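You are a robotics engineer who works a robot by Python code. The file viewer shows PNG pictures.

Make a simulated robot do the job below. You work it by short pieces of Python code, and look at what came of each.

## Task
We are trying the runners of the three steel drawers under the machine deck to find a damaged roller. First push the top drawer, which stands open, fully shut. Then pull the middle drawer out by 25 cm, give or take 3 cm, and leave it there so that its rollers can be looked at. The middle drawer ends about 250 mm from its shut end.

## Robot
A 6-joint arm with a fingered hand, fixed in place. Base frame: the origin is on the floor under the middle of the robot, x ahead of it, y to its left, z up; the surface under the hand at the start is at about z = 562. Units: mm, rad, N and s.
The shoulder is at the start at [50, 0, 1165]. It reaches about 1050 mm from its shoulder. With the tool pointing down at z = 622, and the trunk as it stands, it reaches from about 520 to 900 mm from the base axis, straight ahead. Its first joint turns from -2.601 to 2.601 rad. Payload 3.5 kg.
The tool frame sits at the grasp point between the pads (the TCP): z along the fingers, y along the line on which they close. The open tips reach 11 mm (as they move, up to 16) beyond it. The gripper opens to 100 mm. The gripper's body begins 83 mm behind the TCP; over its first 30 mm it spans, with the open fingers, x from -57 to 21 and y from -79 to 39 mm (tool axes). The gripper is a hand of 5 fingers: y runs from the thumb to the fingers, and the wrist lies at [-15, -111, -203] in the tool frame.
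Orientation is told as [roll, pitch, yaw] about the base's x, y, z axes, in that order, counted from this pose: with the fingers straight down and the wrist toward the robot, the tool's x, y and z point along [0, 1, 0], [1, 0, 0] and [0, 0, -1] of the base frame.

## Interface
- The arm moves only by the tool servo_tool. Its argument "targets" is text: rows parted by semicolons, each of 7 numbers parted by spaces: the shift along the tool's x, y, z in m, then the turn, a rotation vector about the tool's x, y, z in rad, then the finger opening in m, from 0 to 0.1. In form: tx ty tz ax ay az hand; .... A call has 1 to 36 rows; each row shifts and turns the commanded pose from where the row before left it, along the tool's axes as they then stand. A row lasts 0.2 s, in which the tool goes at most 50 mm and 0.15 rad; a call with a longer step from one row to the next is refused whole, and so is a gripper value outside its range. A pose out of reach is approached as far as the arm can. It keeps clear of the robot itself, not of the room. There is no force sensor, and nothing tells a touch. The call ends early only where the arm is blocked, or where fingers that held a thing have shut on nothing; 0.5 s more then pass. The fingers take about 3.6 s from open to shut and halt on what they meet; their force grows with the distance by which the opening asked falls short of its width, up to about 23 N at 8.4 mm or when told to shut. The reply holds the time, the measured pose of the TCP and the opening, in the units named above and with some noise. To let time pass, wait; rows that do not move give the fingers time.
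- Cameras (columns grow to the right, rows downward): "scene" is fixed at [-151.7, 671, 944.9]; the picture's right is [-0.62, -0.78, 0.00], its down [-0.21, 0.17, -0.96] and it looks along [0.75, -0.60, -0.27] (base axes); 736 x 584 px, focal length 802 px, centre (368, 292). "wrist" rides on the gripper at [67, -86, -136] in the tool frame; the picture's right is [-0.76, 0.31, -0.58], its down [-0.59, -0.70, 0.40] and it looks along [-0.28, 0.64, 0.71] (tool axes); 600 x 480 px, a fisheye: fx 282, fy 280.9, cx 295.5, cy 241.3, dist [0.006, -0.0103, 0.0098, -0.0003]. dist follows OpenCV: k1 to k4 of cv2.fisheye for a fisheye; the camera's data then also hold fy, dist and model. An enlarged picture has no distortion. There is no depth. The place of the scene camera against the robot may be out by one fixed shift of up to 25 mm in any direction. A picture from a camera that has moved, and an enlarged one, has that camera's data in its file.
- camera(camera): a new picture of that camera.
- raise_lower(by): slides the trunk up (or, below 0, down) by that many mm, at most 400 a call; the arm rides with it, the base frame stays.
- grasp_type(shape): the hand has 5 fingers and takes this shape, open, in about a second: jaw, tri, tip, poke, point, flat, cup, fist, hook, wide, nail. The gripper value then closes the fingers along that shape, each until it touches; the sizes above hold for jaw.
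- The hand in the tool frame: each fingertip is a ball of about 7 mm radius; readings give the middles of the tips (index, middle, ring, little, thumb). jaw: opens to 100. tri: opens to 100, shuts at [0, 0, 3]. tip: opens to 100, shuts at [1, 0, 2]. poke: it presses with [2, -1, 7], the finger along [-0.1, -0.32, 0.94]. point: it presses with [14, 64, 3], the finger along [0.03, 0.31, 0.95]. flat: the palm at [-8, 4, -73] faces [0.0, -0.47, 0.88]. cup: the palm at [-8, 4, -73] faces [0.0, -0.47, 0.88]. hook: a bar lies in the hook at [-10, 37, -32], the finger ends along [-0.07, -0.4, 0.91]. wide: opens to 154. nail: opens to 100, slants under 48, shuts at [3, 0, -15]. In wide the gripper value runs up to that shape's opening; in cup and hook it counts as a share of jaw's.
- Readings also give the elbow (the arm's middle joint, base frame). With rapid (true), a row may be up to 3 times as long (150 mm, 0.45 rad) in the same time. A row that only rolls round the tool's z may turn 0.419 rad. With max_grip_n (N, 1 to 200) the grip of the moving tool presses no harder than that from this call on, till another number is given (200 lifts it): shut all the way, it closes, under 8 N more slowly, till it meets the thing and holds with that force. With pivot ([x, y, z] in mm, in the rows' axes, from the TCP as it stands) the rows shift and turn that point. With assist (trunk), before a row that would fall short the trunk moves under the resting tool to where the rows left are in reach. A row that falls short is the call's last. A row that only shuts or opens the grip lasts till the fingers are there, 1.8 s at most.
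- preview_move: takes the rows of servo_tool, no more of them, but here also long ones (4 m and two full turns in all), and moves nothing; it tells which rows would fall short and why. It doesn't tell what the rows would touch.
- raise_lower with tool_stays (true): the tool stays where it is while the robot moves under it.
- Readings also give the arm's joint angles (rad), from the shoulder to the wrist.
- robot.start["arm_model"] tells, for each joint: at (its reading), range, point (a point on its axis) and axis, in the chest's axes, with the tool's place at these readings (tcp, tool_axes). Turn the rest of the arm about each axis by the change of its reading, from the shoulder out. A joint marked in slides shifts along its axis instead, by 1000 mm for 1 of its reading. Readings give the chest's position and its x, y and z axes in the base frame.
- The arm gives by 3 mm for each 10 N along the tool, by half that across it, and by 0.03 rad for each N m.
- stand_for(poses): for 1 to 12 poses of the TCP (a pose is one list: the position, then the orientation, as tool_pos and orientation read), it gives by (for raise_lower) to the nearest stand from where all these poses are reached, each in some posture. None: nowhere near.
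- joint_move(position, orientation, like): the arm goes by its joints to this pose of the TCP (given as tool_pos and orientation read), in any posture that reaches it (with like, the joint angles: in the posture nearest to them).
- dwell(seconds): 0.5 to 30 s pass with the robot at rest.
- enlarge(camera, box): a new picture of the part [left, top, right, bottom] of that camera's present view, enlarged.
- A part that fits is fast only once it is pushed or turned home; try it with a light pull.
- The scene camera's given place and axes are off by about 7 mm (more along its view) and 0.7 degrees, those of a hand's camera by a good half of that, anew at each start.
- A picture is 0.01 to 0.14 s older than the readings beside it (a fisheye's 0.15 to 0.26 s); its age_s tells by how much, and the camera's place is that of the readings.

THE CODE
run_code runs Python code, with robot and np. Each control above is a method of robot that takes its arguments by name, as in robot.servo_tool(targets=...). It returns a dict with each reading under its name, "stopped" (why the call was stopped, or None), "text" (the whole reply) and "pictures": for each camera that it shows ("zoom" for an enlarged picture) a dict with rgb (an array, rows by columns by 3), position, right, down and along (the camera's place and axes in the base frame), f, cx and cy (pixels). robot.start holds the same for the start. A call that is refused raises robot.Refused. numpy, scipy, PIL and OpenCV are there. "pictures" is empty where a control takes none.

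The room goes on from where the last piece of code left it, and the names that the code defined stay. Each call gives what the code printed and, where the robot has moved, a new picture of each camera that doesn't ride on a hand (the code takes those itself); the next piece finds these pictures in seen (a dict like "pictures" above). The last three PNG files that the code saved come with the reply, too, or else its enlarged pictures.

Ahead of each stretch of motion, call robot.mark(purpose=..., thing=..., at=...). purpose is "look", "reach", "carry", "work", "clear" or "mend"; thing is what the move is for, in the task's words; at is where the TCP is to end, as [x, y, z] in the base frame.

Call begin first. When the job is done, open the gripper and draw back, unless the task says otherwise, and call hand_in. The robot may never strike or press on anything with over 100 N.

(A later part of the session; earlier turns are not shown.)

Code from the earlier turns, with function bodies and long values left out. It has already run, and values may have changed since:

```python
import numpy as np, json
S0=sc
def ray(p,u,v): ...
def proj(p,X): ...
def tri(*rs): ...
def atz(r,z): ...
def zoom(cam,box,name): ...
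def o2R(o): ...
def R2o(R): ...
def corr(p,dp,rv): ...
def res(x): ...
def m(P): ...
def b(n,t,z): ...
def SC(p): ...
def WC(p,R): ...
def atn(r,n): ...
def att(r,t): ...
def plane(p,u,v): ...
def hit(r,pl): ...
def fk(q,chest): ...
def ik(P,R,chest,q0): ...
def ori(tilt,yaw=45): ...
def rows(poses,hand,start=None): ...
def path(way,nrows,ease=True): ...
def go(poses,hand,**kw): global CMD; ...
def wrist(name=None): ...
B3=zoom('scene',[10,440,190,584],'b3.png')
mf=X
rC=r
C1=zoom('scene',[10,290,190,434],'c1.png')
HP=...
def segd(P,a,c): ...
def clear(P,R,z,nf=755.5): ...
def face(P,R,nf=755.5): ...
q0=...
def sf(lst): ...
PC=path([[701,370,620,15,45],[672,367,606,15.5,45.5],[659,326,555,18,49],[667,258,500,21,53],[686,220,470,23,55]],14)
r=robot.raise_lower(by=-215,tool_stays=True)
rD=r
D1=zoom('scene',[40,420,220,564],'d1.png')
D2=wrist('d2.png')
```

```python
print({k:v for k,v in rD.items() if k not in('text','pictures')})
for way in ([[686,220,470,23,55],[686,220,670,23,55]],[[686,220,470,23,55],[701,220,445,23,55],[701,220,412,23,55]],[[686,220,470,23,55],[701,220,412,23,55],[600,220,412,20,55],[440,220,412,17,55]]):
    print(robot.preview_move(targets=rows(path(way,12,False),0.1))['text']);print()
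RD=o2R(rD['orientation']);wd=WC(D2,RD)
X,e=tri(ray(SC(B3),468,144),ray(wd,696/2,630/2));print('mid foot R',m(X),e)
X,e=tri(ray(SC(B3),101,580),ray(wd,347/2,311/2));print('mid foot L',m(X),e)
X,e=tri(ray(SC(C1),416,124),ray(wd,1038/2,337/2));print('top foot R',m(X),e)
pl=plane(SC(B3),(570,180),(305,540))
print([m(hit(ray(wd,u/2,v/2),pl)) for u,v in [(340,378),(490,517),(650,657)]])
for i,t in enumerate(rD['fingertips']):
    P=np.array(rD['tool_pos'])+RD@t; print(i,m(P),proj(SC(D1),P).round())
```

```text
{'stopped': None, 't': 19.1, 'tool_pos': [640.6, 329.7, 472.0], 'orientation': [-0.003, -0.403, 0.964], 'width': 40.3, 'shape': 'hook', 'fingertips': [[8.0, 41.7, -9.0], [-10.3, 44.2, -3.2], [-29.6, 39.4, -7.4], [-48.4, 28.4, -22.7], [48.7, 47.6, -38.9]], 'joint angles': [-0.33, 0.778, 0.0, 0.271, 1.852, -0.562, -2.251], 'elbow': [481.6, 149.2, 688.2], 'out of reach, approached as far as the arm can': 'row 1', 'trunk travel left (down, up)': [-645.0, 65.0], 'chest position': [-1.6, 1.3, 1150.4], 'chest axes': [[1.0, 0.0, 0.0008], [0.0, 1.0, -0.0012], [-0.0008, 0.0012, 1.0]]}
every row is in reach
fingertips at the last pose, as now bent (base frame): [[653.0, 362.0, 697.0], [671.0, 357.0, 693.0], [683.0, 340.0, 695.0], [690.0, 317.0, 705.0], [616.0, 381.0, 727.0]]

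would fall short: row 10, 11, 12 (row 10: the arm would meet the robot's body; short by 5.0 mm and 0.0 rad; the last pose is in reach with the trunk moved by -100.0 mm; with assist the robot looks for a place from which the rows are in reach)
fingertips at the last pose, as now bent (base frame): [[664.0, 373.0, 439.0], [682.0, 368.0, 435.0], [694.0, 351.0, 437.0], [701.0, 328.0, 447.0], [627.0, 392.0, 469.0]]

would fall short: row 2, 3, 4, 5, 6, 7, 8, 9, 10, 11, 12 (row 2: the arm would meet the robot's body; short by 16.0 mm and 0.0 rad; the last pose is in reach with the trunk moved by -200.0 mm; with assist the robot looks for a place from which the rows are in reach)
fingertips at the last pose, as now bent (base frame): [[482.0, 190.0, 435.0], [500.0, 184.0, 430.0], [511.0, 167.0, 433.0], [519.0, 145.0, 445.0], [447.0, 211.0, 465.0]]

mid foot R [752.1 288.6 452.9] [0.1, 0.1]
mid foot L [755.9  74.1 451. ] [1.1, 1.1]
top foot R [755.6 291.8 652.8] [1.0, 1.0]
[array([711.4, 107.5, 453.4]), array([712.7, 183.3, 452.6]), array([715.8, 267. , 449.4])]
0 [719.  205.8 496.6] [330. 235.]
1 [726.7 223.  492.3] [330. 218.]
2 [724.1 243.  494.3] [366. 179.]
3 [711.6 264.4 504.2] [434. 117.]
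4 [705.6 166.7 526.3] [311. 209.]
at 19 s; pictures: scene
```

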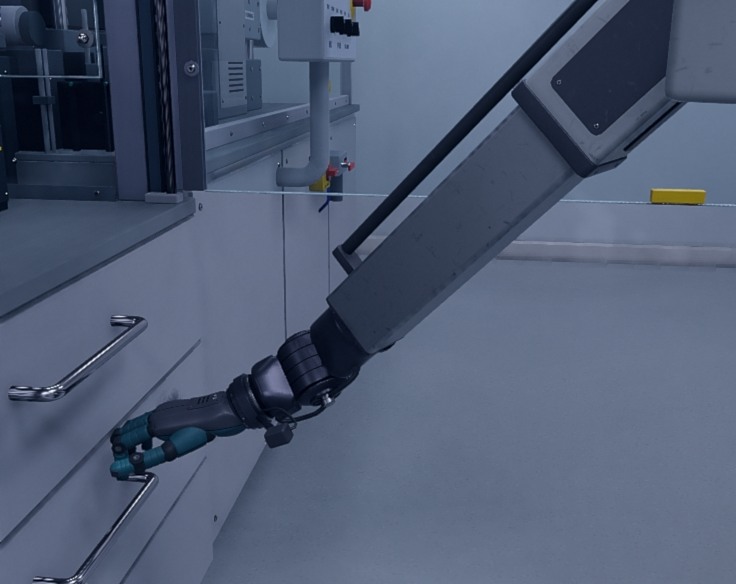

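```python
for dz in (180,200,215,230,245):
  for ti,t in ((20,215),(16,215)):
    R=ori(ti,55);zz=411+(23-ti)*0.4
    ps=path([[686,220,470,23,55],[701,t,411+dz,23,55]],4,False)+path([[701,t,411+dz,23,55],[650,t,zz+dz,ti,55],[428,t,zz+dz,ti,55]],20,False)
    qs=[ik(P,R,np.array([-1,1.9,1150]),rD['joint angles']) for P,R in ps]
    print(dz,ti,t,qs[-1].round(3),qs[-6].round(3)[:4],robot.preview_move(targets=rows(ps,0.1))['text'].split('\n')[0])
```

```text
180 20 215 [ 0.004  0.665  0.     0.035  1.629 -0.761 -2.318] [-0.128  0.739  0.     0.068] every row is in reach
180 16 215 [-0.024  0.691  0.     0.028  1.542 -0.698 -2.219] [-0.152  0.767  0.     0.064] every row is in reach
200 20 215 [ 0.004  0.689  0.     0.019  1.603 -0.76  -2.282] [-0.128  0.764  0.     0.054] every row is in reach
200 16 215 [-0.024  0.717  0.     0.013  1.511 -0.699 -2.179] [-0.152  0.793  0.     0.05 ] every row is in reach
215 20 215 [ 0.004  0.709  0.     0.008  1.583 -0.759 -2.254] [-0.128  0.784  0.     0.043] every row is in reach
215 16 215 [-2.400e-02  7.370e-01  0.000e+00  2.000e-03  1.487e+00 -7.000e-01
 -2.148e+00] [-0.152  0.814  0.     0.04 ] would fall short: row 24 (row 24: joint 3 at its end (1 is at the shoulder); short by 5.0 mm and 0.0 rad; the last pose is in reach with the trunk moved by 50.0 mm; with assist the robot looks for a place from which the rows are in reach)
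230 20 215 [ 0.004  0.73   0.    -0.004  1.561 -0.759 -2.224] [-0.128  0.805  0.     0.032] would fall short: row 24 (row 24: joint 3 at its end (1 is at the shoulder); short by 15.0 mm and 0.0 rad; the last pose is in reach with the trunk moved by 50.0 mm; with assist the robot looks for a place from which the rows are in reach)
230 16 215 [-0.024  0.759  0.    -0.009  1.462 -0.702 -2.115] [-0.152  0.835  0.     0.03 ] would fall short: row 23, 24 (row 23: joint 3 at its end (1 is at the shoulder); short by 12.0 mm and 0.0 rad; the last pose is in reach with the trunk moved by 50.0 mm; with assist the robot looks for a place from which the rows are in reach)
245 20 215 [ 0.004  0.751  0.    -0.015  1.538 -0.76  -2.193] [-0.128  0.826  0.     0.022] would fall short: row 22, 23, 24 (row 22: joint 3 at its end (1 is at the shoulder); short by 11.0 mm and 0.0 rad; the last pose is in reach with the trunk moved by 50.0 mm; with assist the robot looks for a place from which the rows are in reach)
245 16 215 [-0.024  0.781  0.    -0.02   1.435 -0.705 -2.08 ] [-0.152  0.858  0.     0.02 ] would fall short: row 21, 22, 23, 24 (row 21: joint 3 at its end (1 is at the shoulder); short by 4.0 mm and 0.0 rad; the last pose is in reach with the trunk moved by 50.0 mm; with assist the robot looks for a place from which the rows are in reach)
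at 19 s; pictures: scene
```

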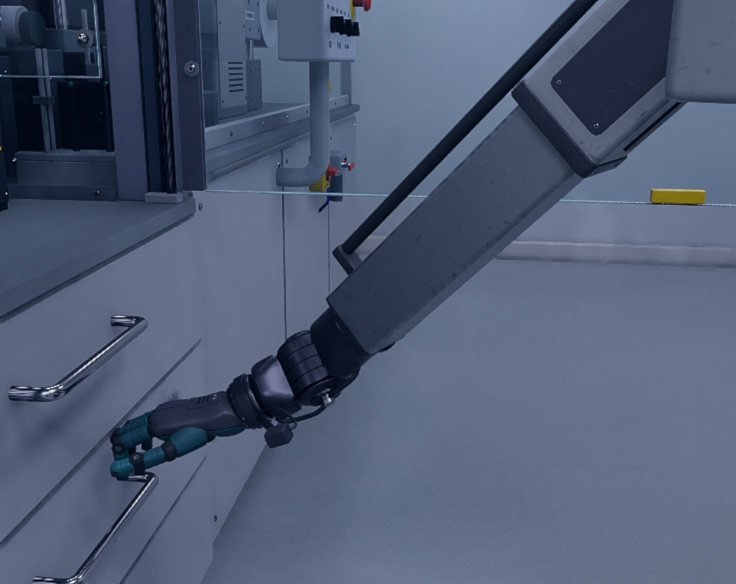

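```python
r=robot.raise_lower(by=-195,tool_stays=True);print(r['text'],m(r['tool_pos']));rE=r
E1=zoom('scene',[40,420,220,564],'e1.png')
E2=wrist('e2.png')
```

```text
t: 23.7
tool_pos: [641.1, 329.2, 474.1]
orientation: [-0.001, -0.403, 0.964]
width: 40.3
shape: hook
fingertips: [[8.0, 41.7, -9.0], [-10.3, 44.2, -3.2], [-29.6, 39.4, -7.4], [-48.4, 28.4, -22.7], [48.7, 47.6, -38.9]]
joint angles: [-0.33, 0.998, 0.0, 0.148, 1.494, -0.539, -1.833]
elbow: [466.1, 145.0, 670.3]
trunk travel left (down, up): [-450.0, 260.0]
chest position: [-0.2, 0.4, 958.1]
chest axes: [[1.0, 0.0, 0.0007], [0.0, 1.0, -0.0011], [-0.0007, 0.0011, 1.0]] [686.1 220.5 474.1]
e1.png (584, 736, 3)
at 24 s; pictures: scene, e1.png, e2.png
```

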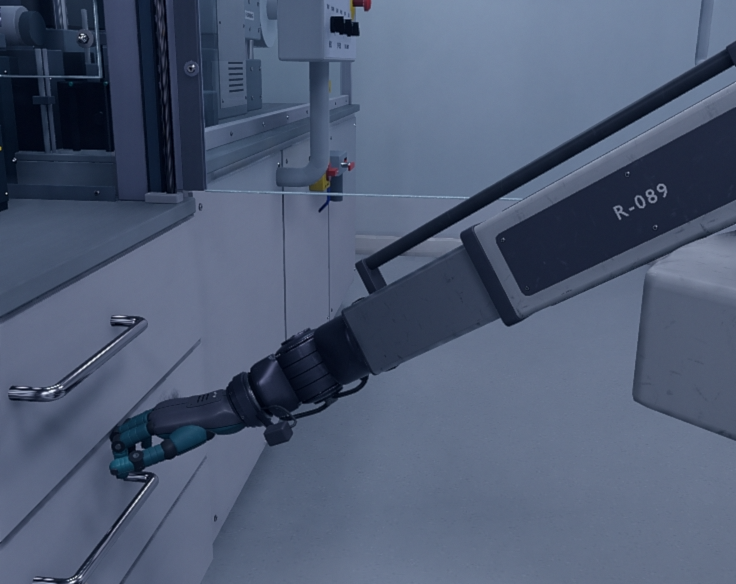

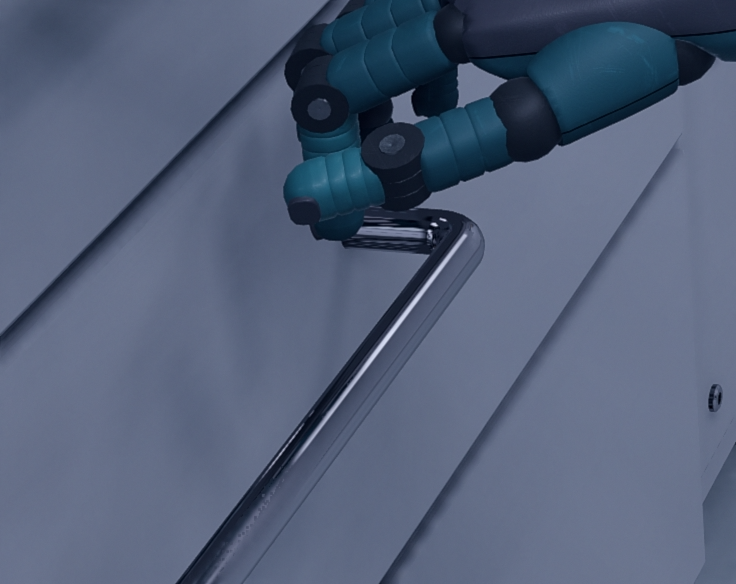

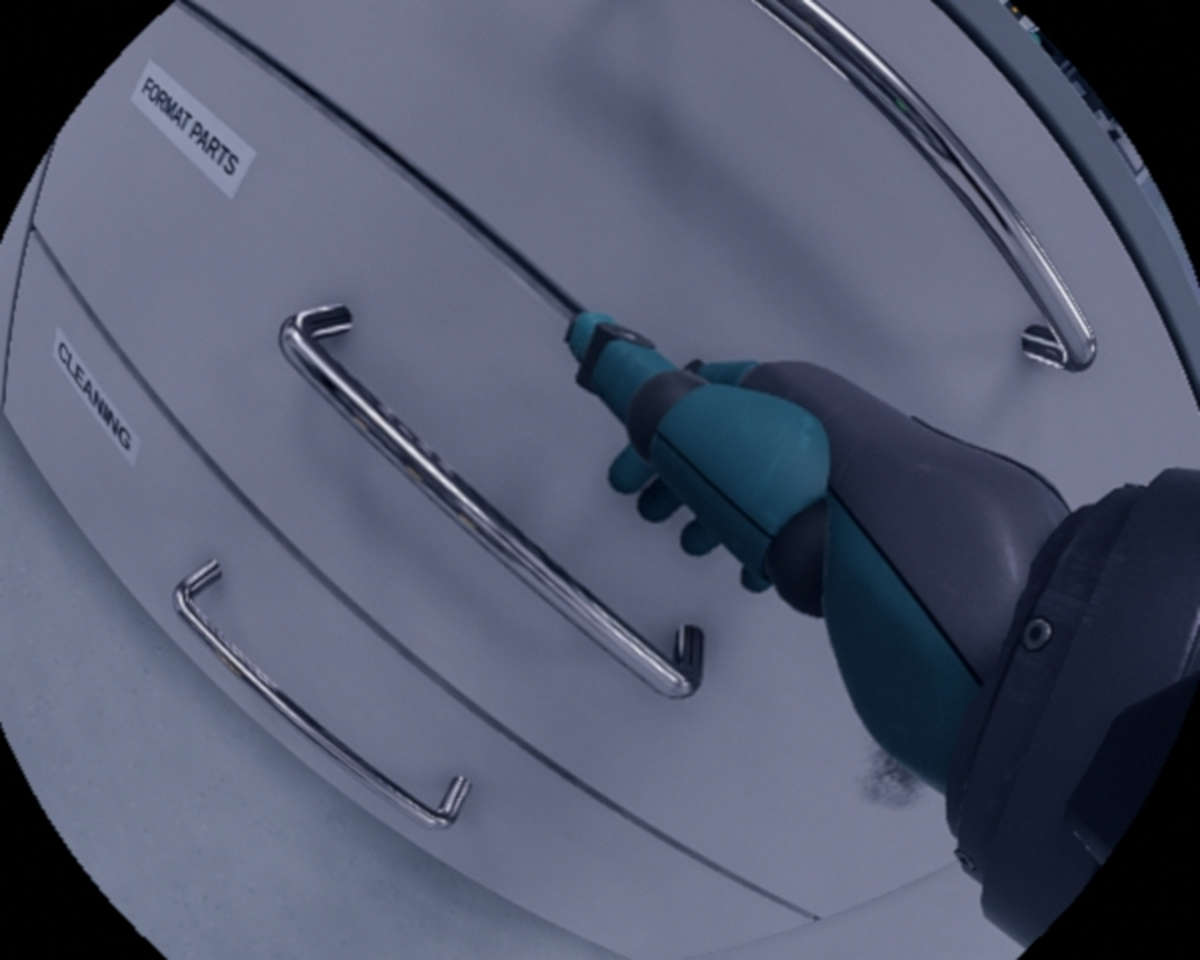

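```python
CMD=[b(686.1,220.3,473.5),ori(23.05,55.15)]
PE=path([[686.1,220.3,473.5,23.05,55.15],[699,217,457,23,55],[702,216,440,23,55],[702,216,412,23,55]],10)
for P,R in PE: print(m(P),clear(P,R,451)[:10],face(P,R))
print(robot.preview_move(targets=rows(PE+path([[702,216,412,23,55],[670,216,412,19,55],[430,216,412,19,55]],20),0.1))['text'])
r=go(PE,0.1);rF=r
F1=zoom('scene',[40,430,220,574],'f1.png')
F2=wrist('f2.png')
```

```text
[688.1 219.8 471.9] [32.4 30.6 31.  39.4 62.  67.1 70.9 70.2 69.8 48.5] 16.8
[691.7 218.9 468.5] [29.7 28.8 28.9 36.  58.4 62.7 67.8 67.5 67.1 46.3] 13.1
[696.2 217.8 462.9] [25.7 26.1 25.6 30.9 52.7 56.2 62.9 63.2 62.6 42.8] 8.6
[699.7 216.8 454.7] [19.8 22.1 20.9 23.6 44.7 47.4 55.6 56.4 55.7 37.3] 5.2
[701.6 216.1 445.3] [13.7 18.1 16.1 15.4 35.6 37.8 47.  48.5 47.7 30.9] 3.2
[702.  216.  435.8] [ 8.5 15.3 12.5  7.4 26.3 28.5 38.1 40.2 39.2 24.6] 2.8
[702.  216.  426.3] [ 6.4 15.  11.6  0.9 17.  19.4 29.3 32.2 31.  19.5] 2.8
[702.  216.  419.2] [ 7.7 16.8 13.3 -1.1 10.1 12.7 23.  26.5 25.2 17. ] 2.8
[702.  216.  414.4] [ 9.7 18.8 15.4 -0.3  5.6  8.3 18.8 23.  21.6 16.1] 2.8
[702. 216. 412.] [11.1 20.1 16.6  0.7  3.4  6.2 16.8 21.3 19.8 16. ] 2.8
every row is in reach
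fingertips at the last pose, as now bent (base frame): [[471.0, 185.0, 433.0], [489.0, 180.0, 428.0], [500.0, 163.0, 431.0], [507.0, 140.0, 442.0], [435.0, 206.0, 463.0]]
t: 25.9
tool_pos: [649.2, 343.9, 410.8]
orientation: [-0.001, -0.403, 0.966]
width: 40.3
shape: hook
fingertips: [[8.0, 41.7, -9.0], [-10.3, 44.2, -3.2], [-29.6, 39.4, -7.4], [-48.4, 28.4, -22.7], [48.7, 47.6, -38.9]]
joint angles: [-0.351, 0.93, 0.0, 0.194, 1.62, -0.524, -1.965]
elbow: [479.2, 157.5, 613.6]
joints allow a turn about the tool's z of: [0.524, -2.269]
trunk travel left (down, up): [-450.0, 260.0]
chest position: [-0.2, 0.4, 958.1]
chest axes: [[1.0, 0.0, 0.0007], [0.0, 1.0, -0.0012], [-0.0007, 0.0012, 1.0]]
stopped None meas [702.2 215.9 410.8] cmd [702. 216. 412.] rot err [ 0.0008 -0.0017  0.0057]
f1.png (584, 736, 3)
at 26 s; pictures: scene, f1.png, f2.png
```

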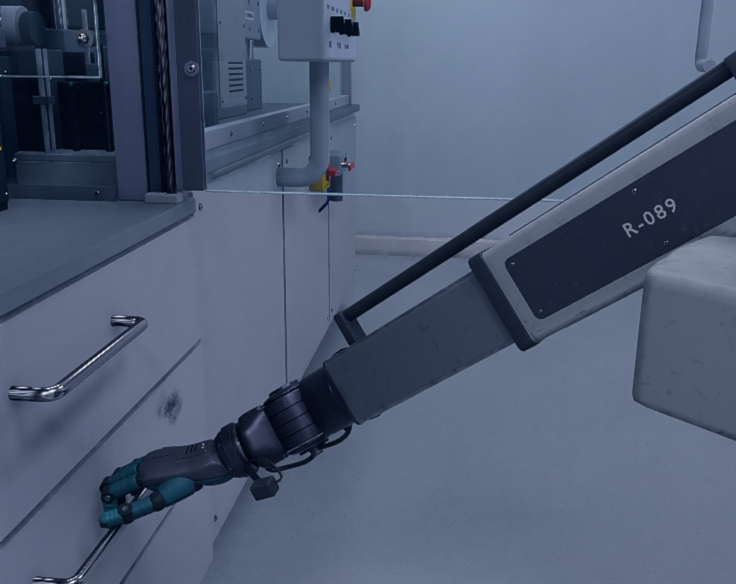

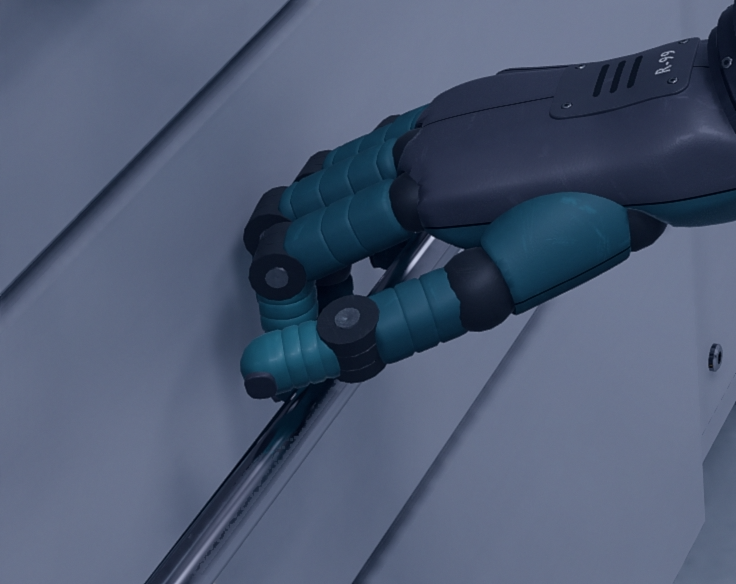

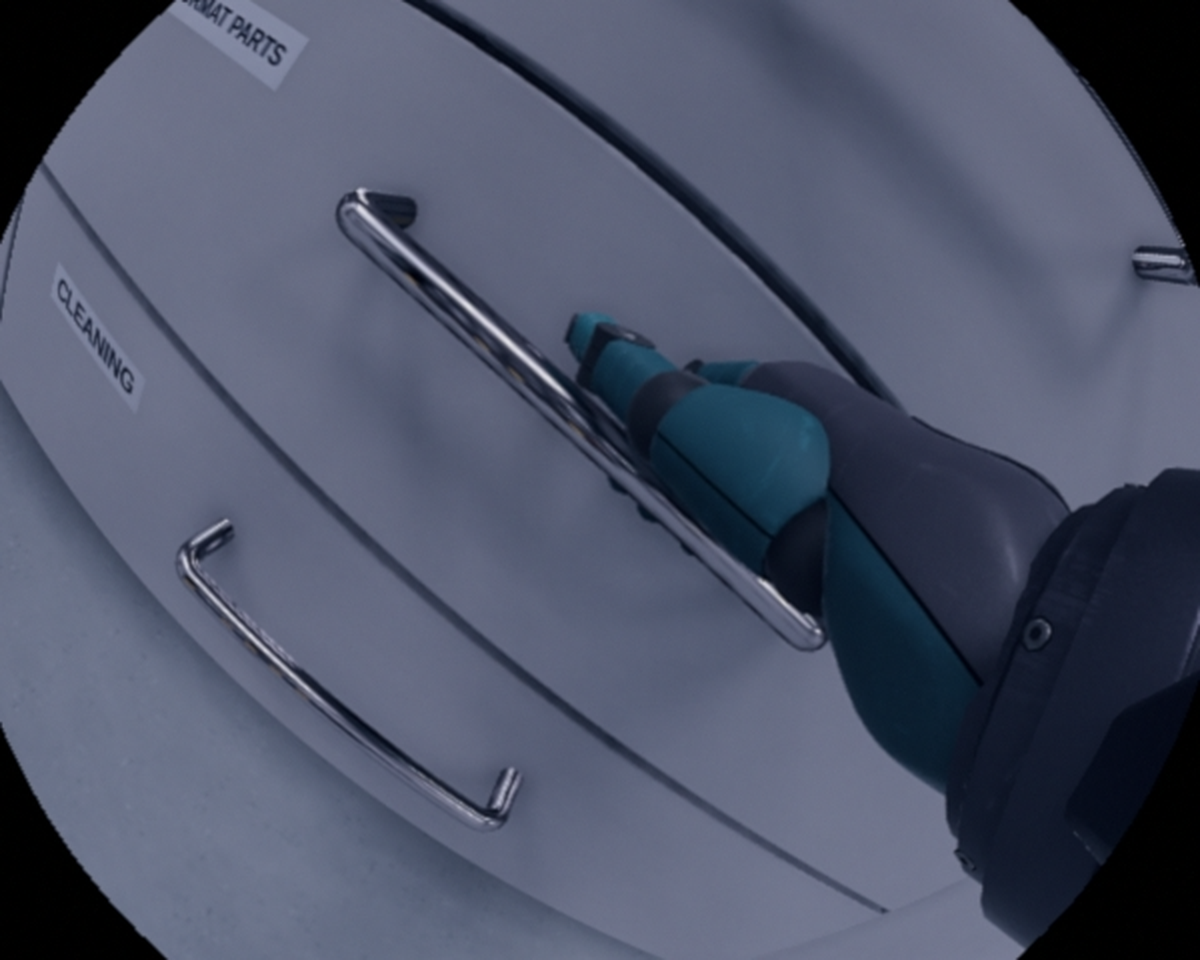

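```python
robot.mark(purpose='work',thing='middle drawer',at=b(440,216,414).round(0).tolist())
st=np.cumsum([2,3,4,4,5,5,5,5,4]);ps=[(b(702-d,216,412+2*d/st[-1]),ori(23-3*d/st[-1],55)) for d in st]
r=go(ps,0.1);rG=r
G1=zoom('scene',[20,440,200,584],'g1.png')
G2=wrist('g2.png')
```

```text
t: 28.2
tool_pos: [622.8, 318.1, 413.6]
orientation: [0.0, -0.349, 0.968]
width: 39.6
shape: hook
fingertips: [[8.0, 41.7, -9.0], [-9.8, 43.7, -4.4], [-29.6, 39.4, -7.4], [-47.8, 27.8, -23.1], [48.7, 47.6, -38.9]]
joint angles: [-0.328, 0.92, 0.0, 0.168, 1.522, -0.527, -1.899]
elbow: [462.5, 143.2, 624.4]
joints allow a turn about the tool's z of: [0.524, -2.269]
trunk travel left (down, up): [-450.0, 260.0]
chest position: [-0.1, 0.5, 958.1]
chest axes: [[1.0, 0.0, 0.0006], [0.0, 1.0, -0.0013], [-0.0006, 0.0013, 1.0]]
stopped None meas [665.3 215.5 413.6] cmd [665. 216. 414.] rot err [-0.0001  0.      0.0081]
g1.png (584, 736, 3)
at 28 s; pictures: scene, g1.png, g2.png
```

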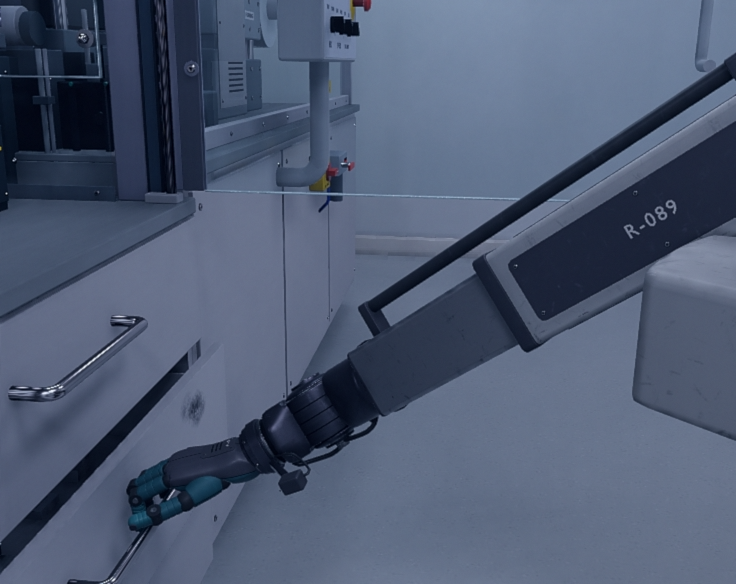

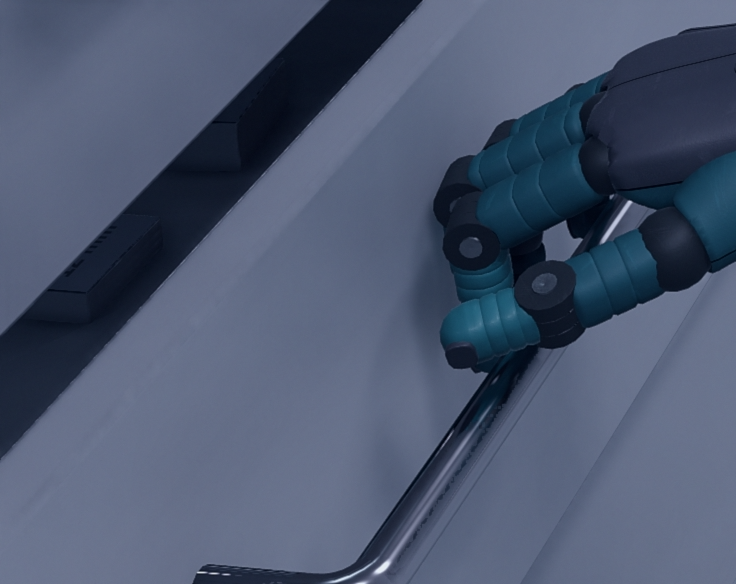

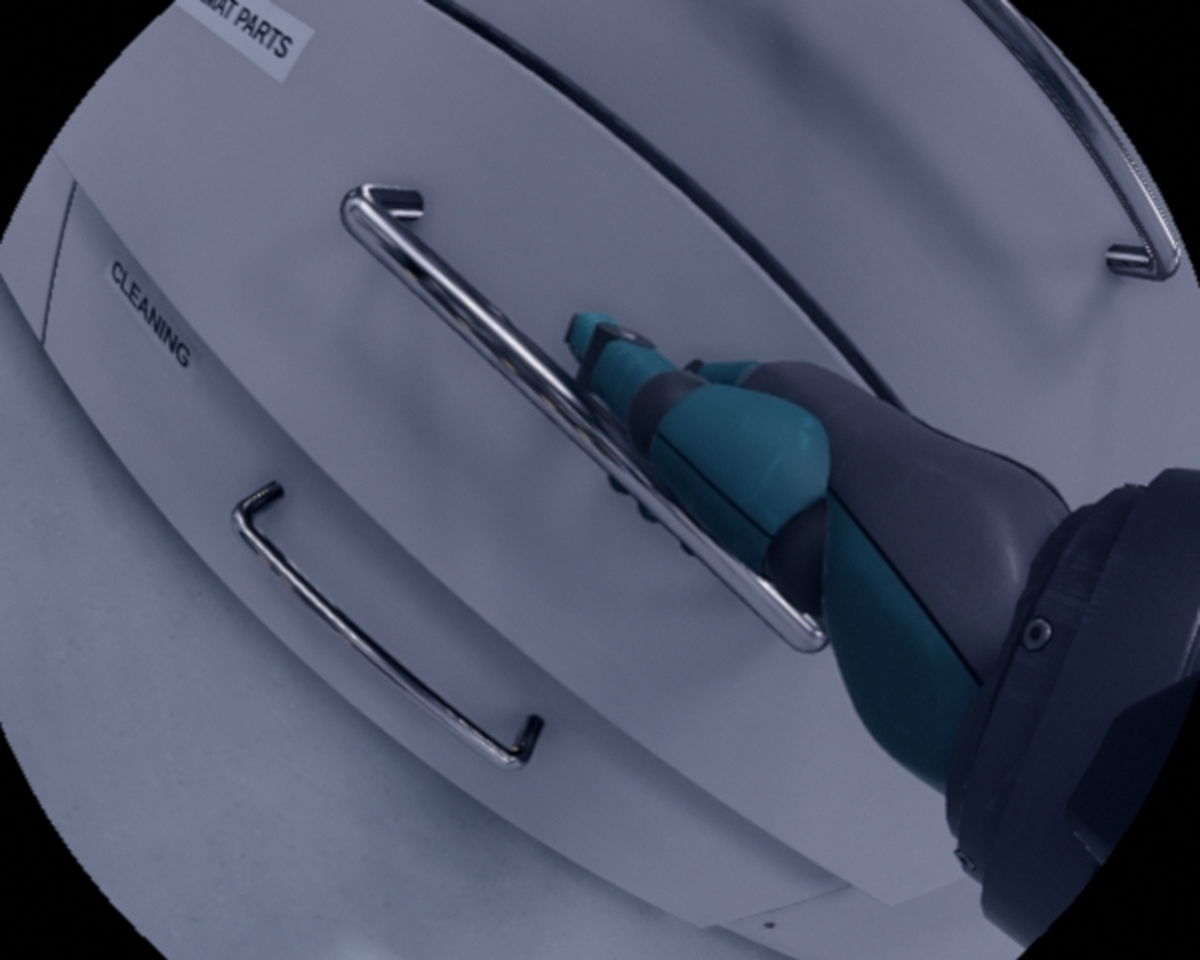

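```python
n1=m(att(ray(SC(G1),203,566),74));n0=m(att(ray(SC(B3),106,554),74));print(n0,n1,n0[0]-n1[0])
left=250-(n0[0]-n1[0]);assert 205<left<225
v=np.array([3,6,9,11]+[13]*12+[11,9,6,4,2.]);st=np.cumsum(v)/v.sum()*left
r=go([(b(665-d,216,414),ori(20,55)) for d in st],0.1);rH=r
H1=zoom('scene',[250,440,430,584],'h1.png')
H2=wrist('h2.png')
```

```text
[753.3  74.  457.5] [718.4  74.  457.3] 34.89999999999998
t: 32.8
tool_pos: [472.3, 166.3, 411.8]
orientation: [0.0, -0.35, 0.969]
width: 39.8
shape: hook
fingertips: [[8.0, 41.7, -9.0], [-10.6, 45.2, -4.4], [-29.6, 39.4, -7.4], [-47.5, 28.0, -23.3], [48.7, 47.6, -38.9]]
joint angles: [-0.04, 0.709, 0.0, 0.037, 1.613, -0.737, -2.255]
elbow: [318.6, 12.0, 637.9]
joints allow a turn about the tool's z of: [0.175, -1.92]
trunk travel left (down, up): [-450.0, 260.0]
chest position: [-0.4, 0.2, 958.1]
chest axes: [[1.0, 0.0, 0.0009], [0.0, 1.0, -0.0009], [-0.0009, 0.0009, 1.0]]
stopped None meas [451.6 216.4 411.8] cmd [449.9 216.  414. ] rot err [ 0.0008 -0.0005  0.0091]
h1.png (584, 736, 3)
at 33 s; pictures: scene, h1.png, h2.png
```

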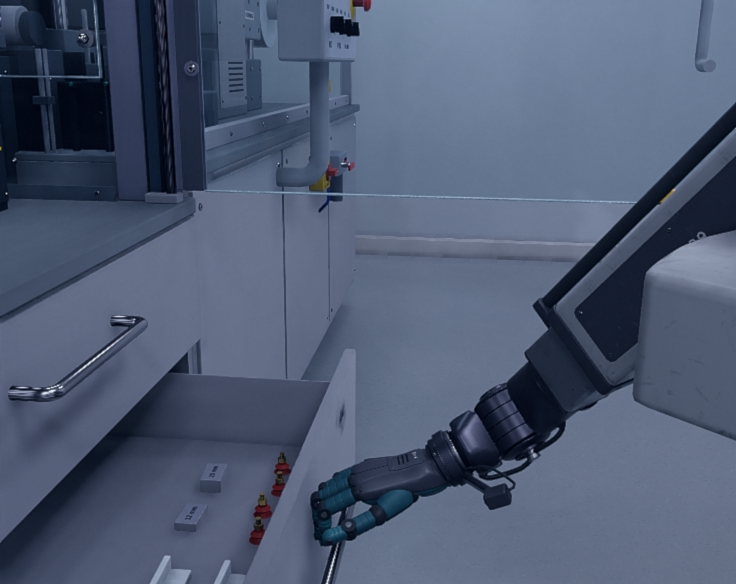

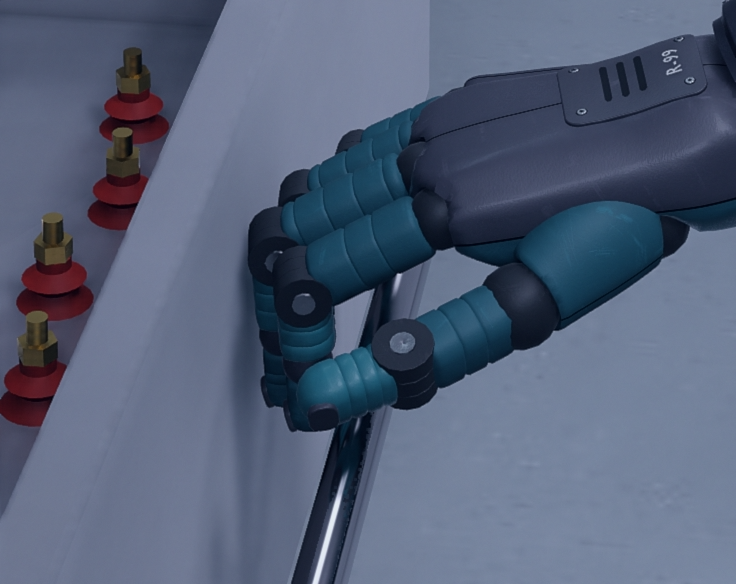

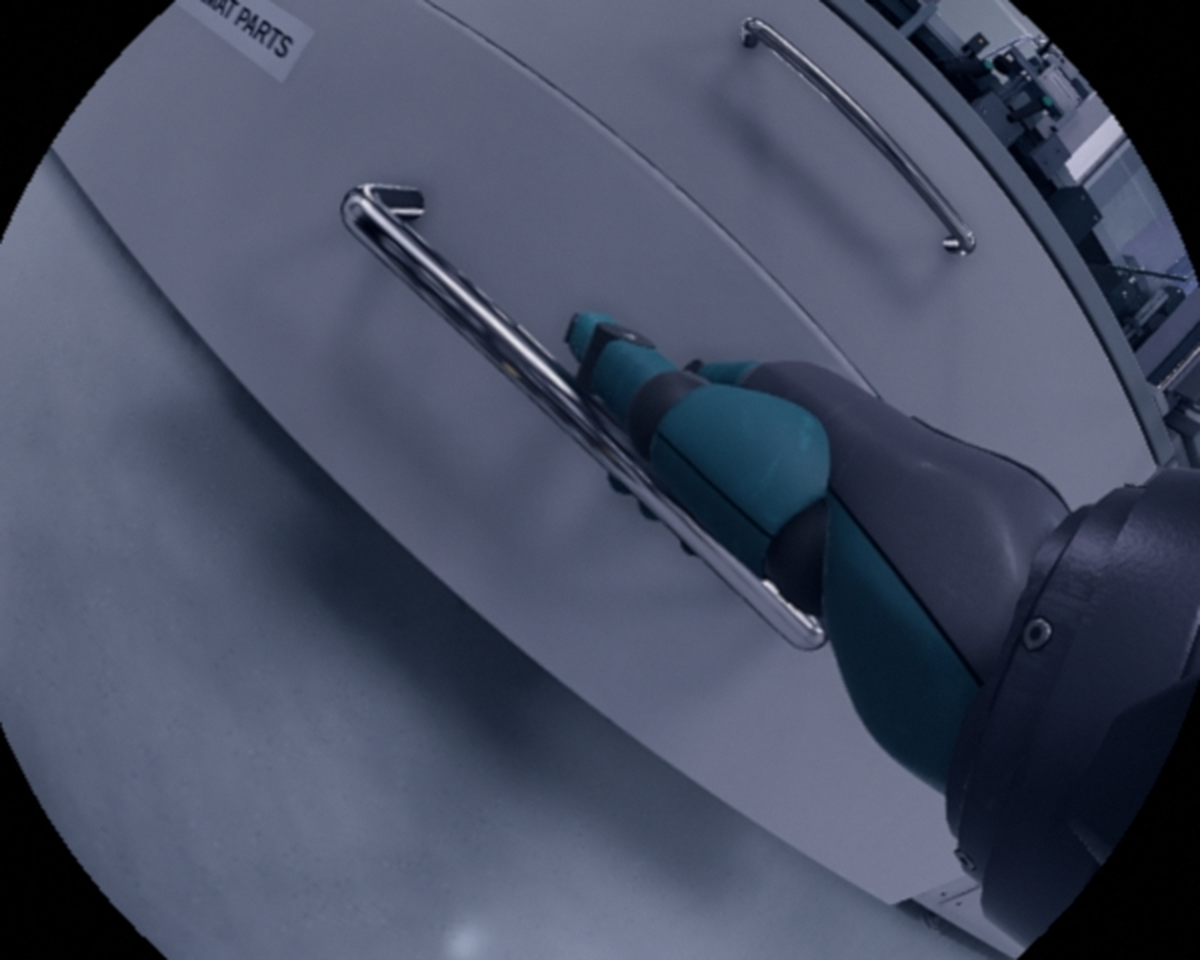

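```python
print('front now',m(att(ray(SC(S0),355.5,349),607)))
robot.mark(purpose='clear',thing='middle drawer handle',at=b(451,216,622).round(0).tolist())
r=robot.raise_lower(by=210);print(r['text'],r['stopped'],m(r['tool_pos']));rI=r
I1=zoom('scene',[170,310,380,470],'i1.png')
I3=zoom('scene',[10,290,190,434],'i3.png')
I2=wrist('i2.png')
```

```text
front now [504.5 607.  520.4]
t: 35.8
tool_pos: [471.0, 163.5, 622.4]
orientation: [-0.002, -0.352, 0.964]
width: 39.8
shape: hook
fingertips: [[8.0, 41.7, -9.0], [-10.6, 45.2, -4.4], [-29.6, 39.4, -7.4], [-47.5, 28.0, -23.3], [48.7, 47.6, -38.9]]
joint angles: [-0.037, 0.71, 0.0, 0.033, 1.618, -0.737, -2.257]
elbow: [319.9, 8.6, 848.8]
trunk travel left (down, up): [-660.0, 50.0]
chest position: [-1.5, 0.3, 1162.6]
chest axes: [[1.0, 0.0, 0.0011], [0.0, 1.0, -0.0008], [-0.0011, 0.0008, 1.0]] None [448.7 217.4 622.4]
i1.png (584, 736, 3)
i3.png (584, 736, 3)
at 36 s; pictures: scene, i1.png, i3.png, i2.png
```

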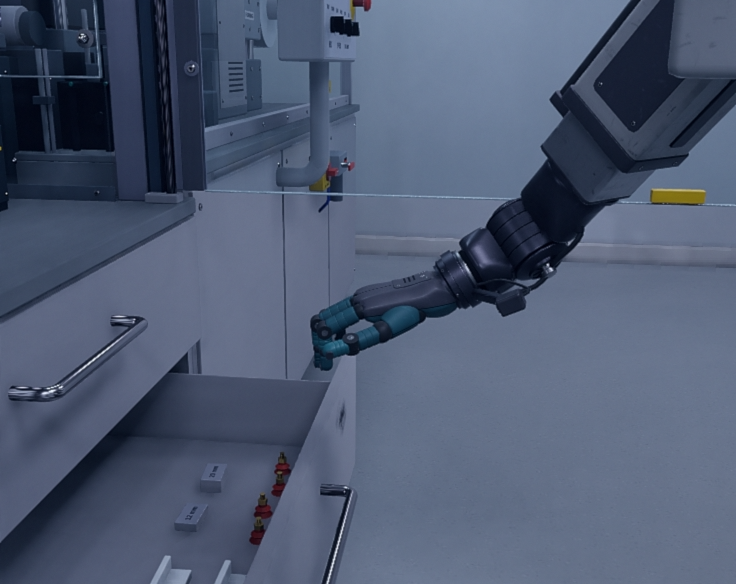

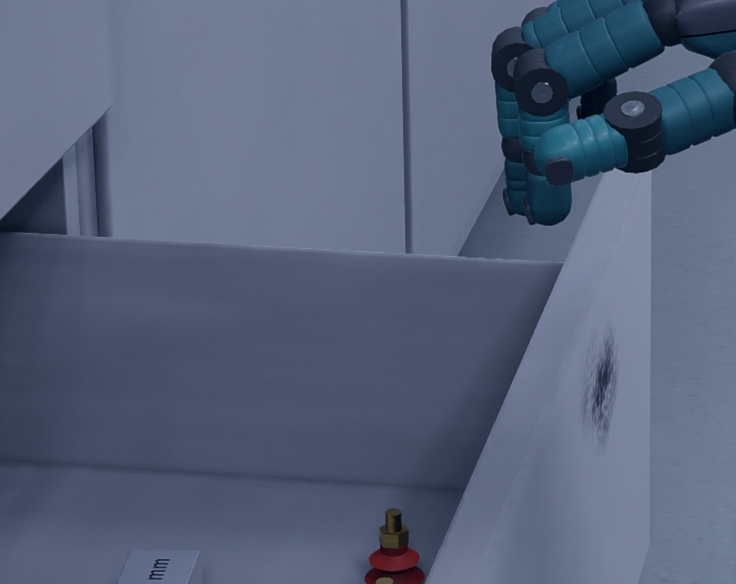

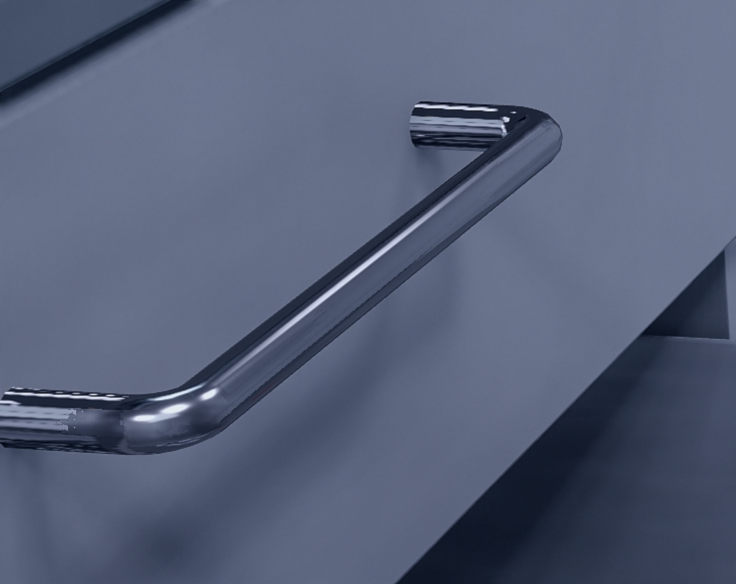

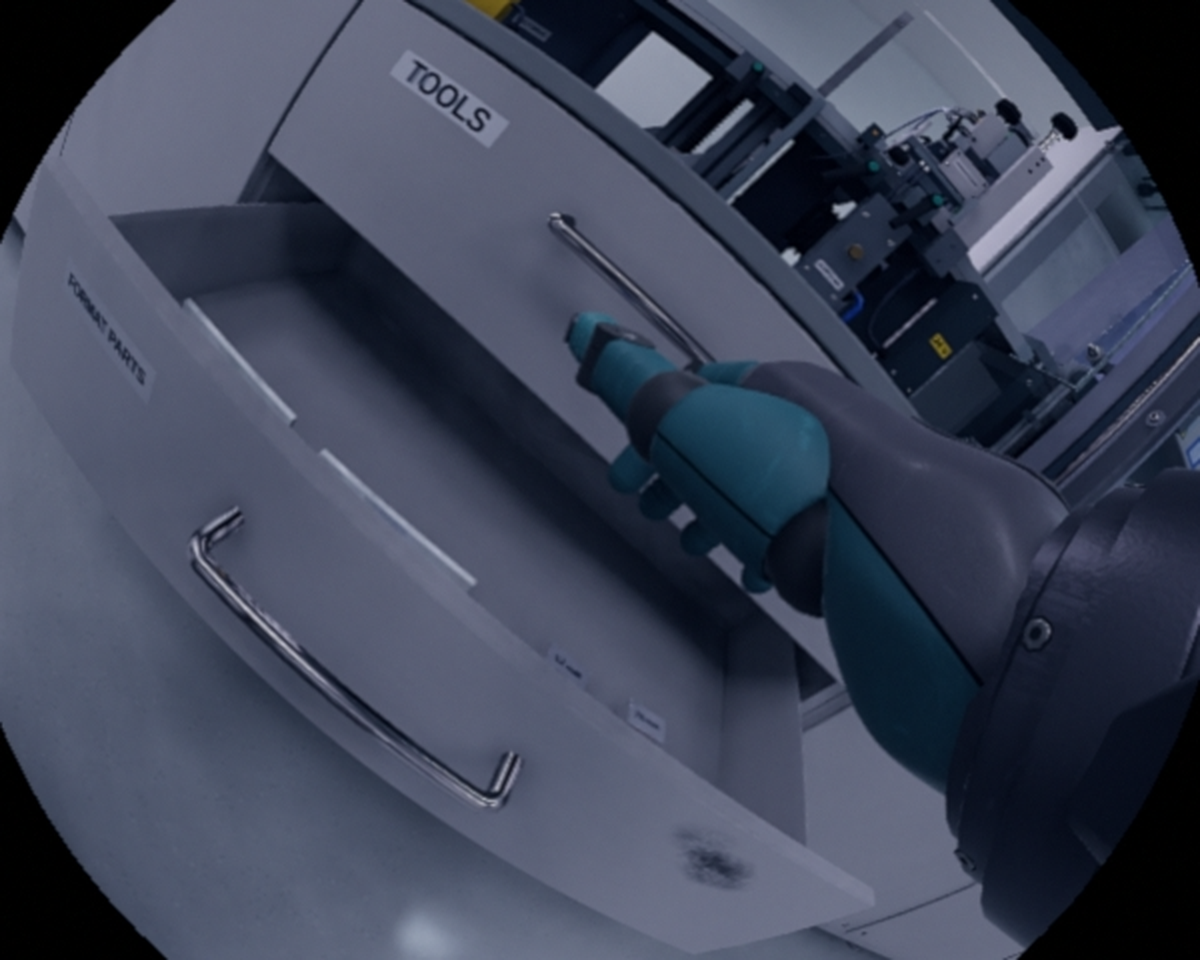

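```python
J1=zoom('scene',[280,450,400,546],'j1.png')
wi=WC(I2,o2R(rI['orientation']))
X,e=tri(ray(SC(S0),321.5,489.5),ray(wi,513/2,758/2));print(m(X),e,'out by',m(mf)[0]-m(X)[0])
print('scene only',m(att(ray(SC(B3),468,144),293))[0]-m(att(ray(SC(S0),321.5,489.5),293))[0], proj(SC(J1),X))
print('top foot',m(att(ray(SC(I3),416,124),293.9)))
```

```text
j1.png (584, 736, 3)
[504.6 289.3 451.7] [0.2, 0.2] out by 250.69999999999993
scene only 248.80000000000007 [255.87240813 241.13538149]
top foot [755.9 293.9 652.9]
at 36 s; pictures: j1.png
```

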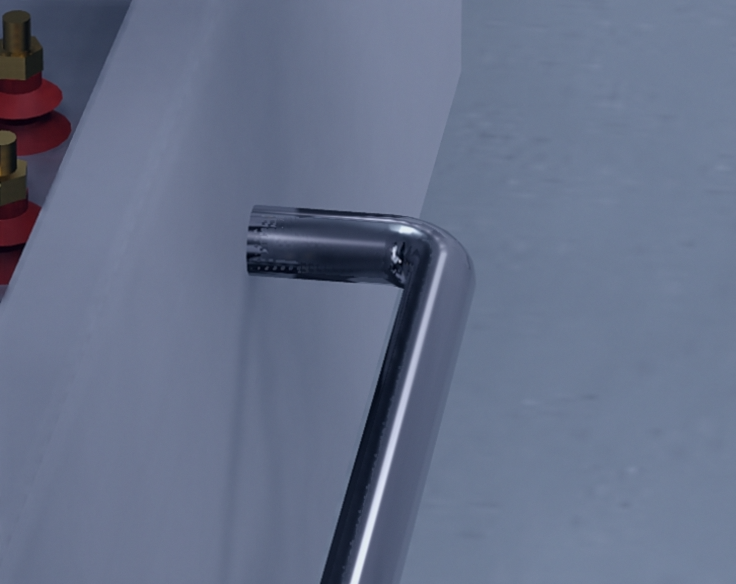

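Request:
hand_in()

```text
Handed in.
```

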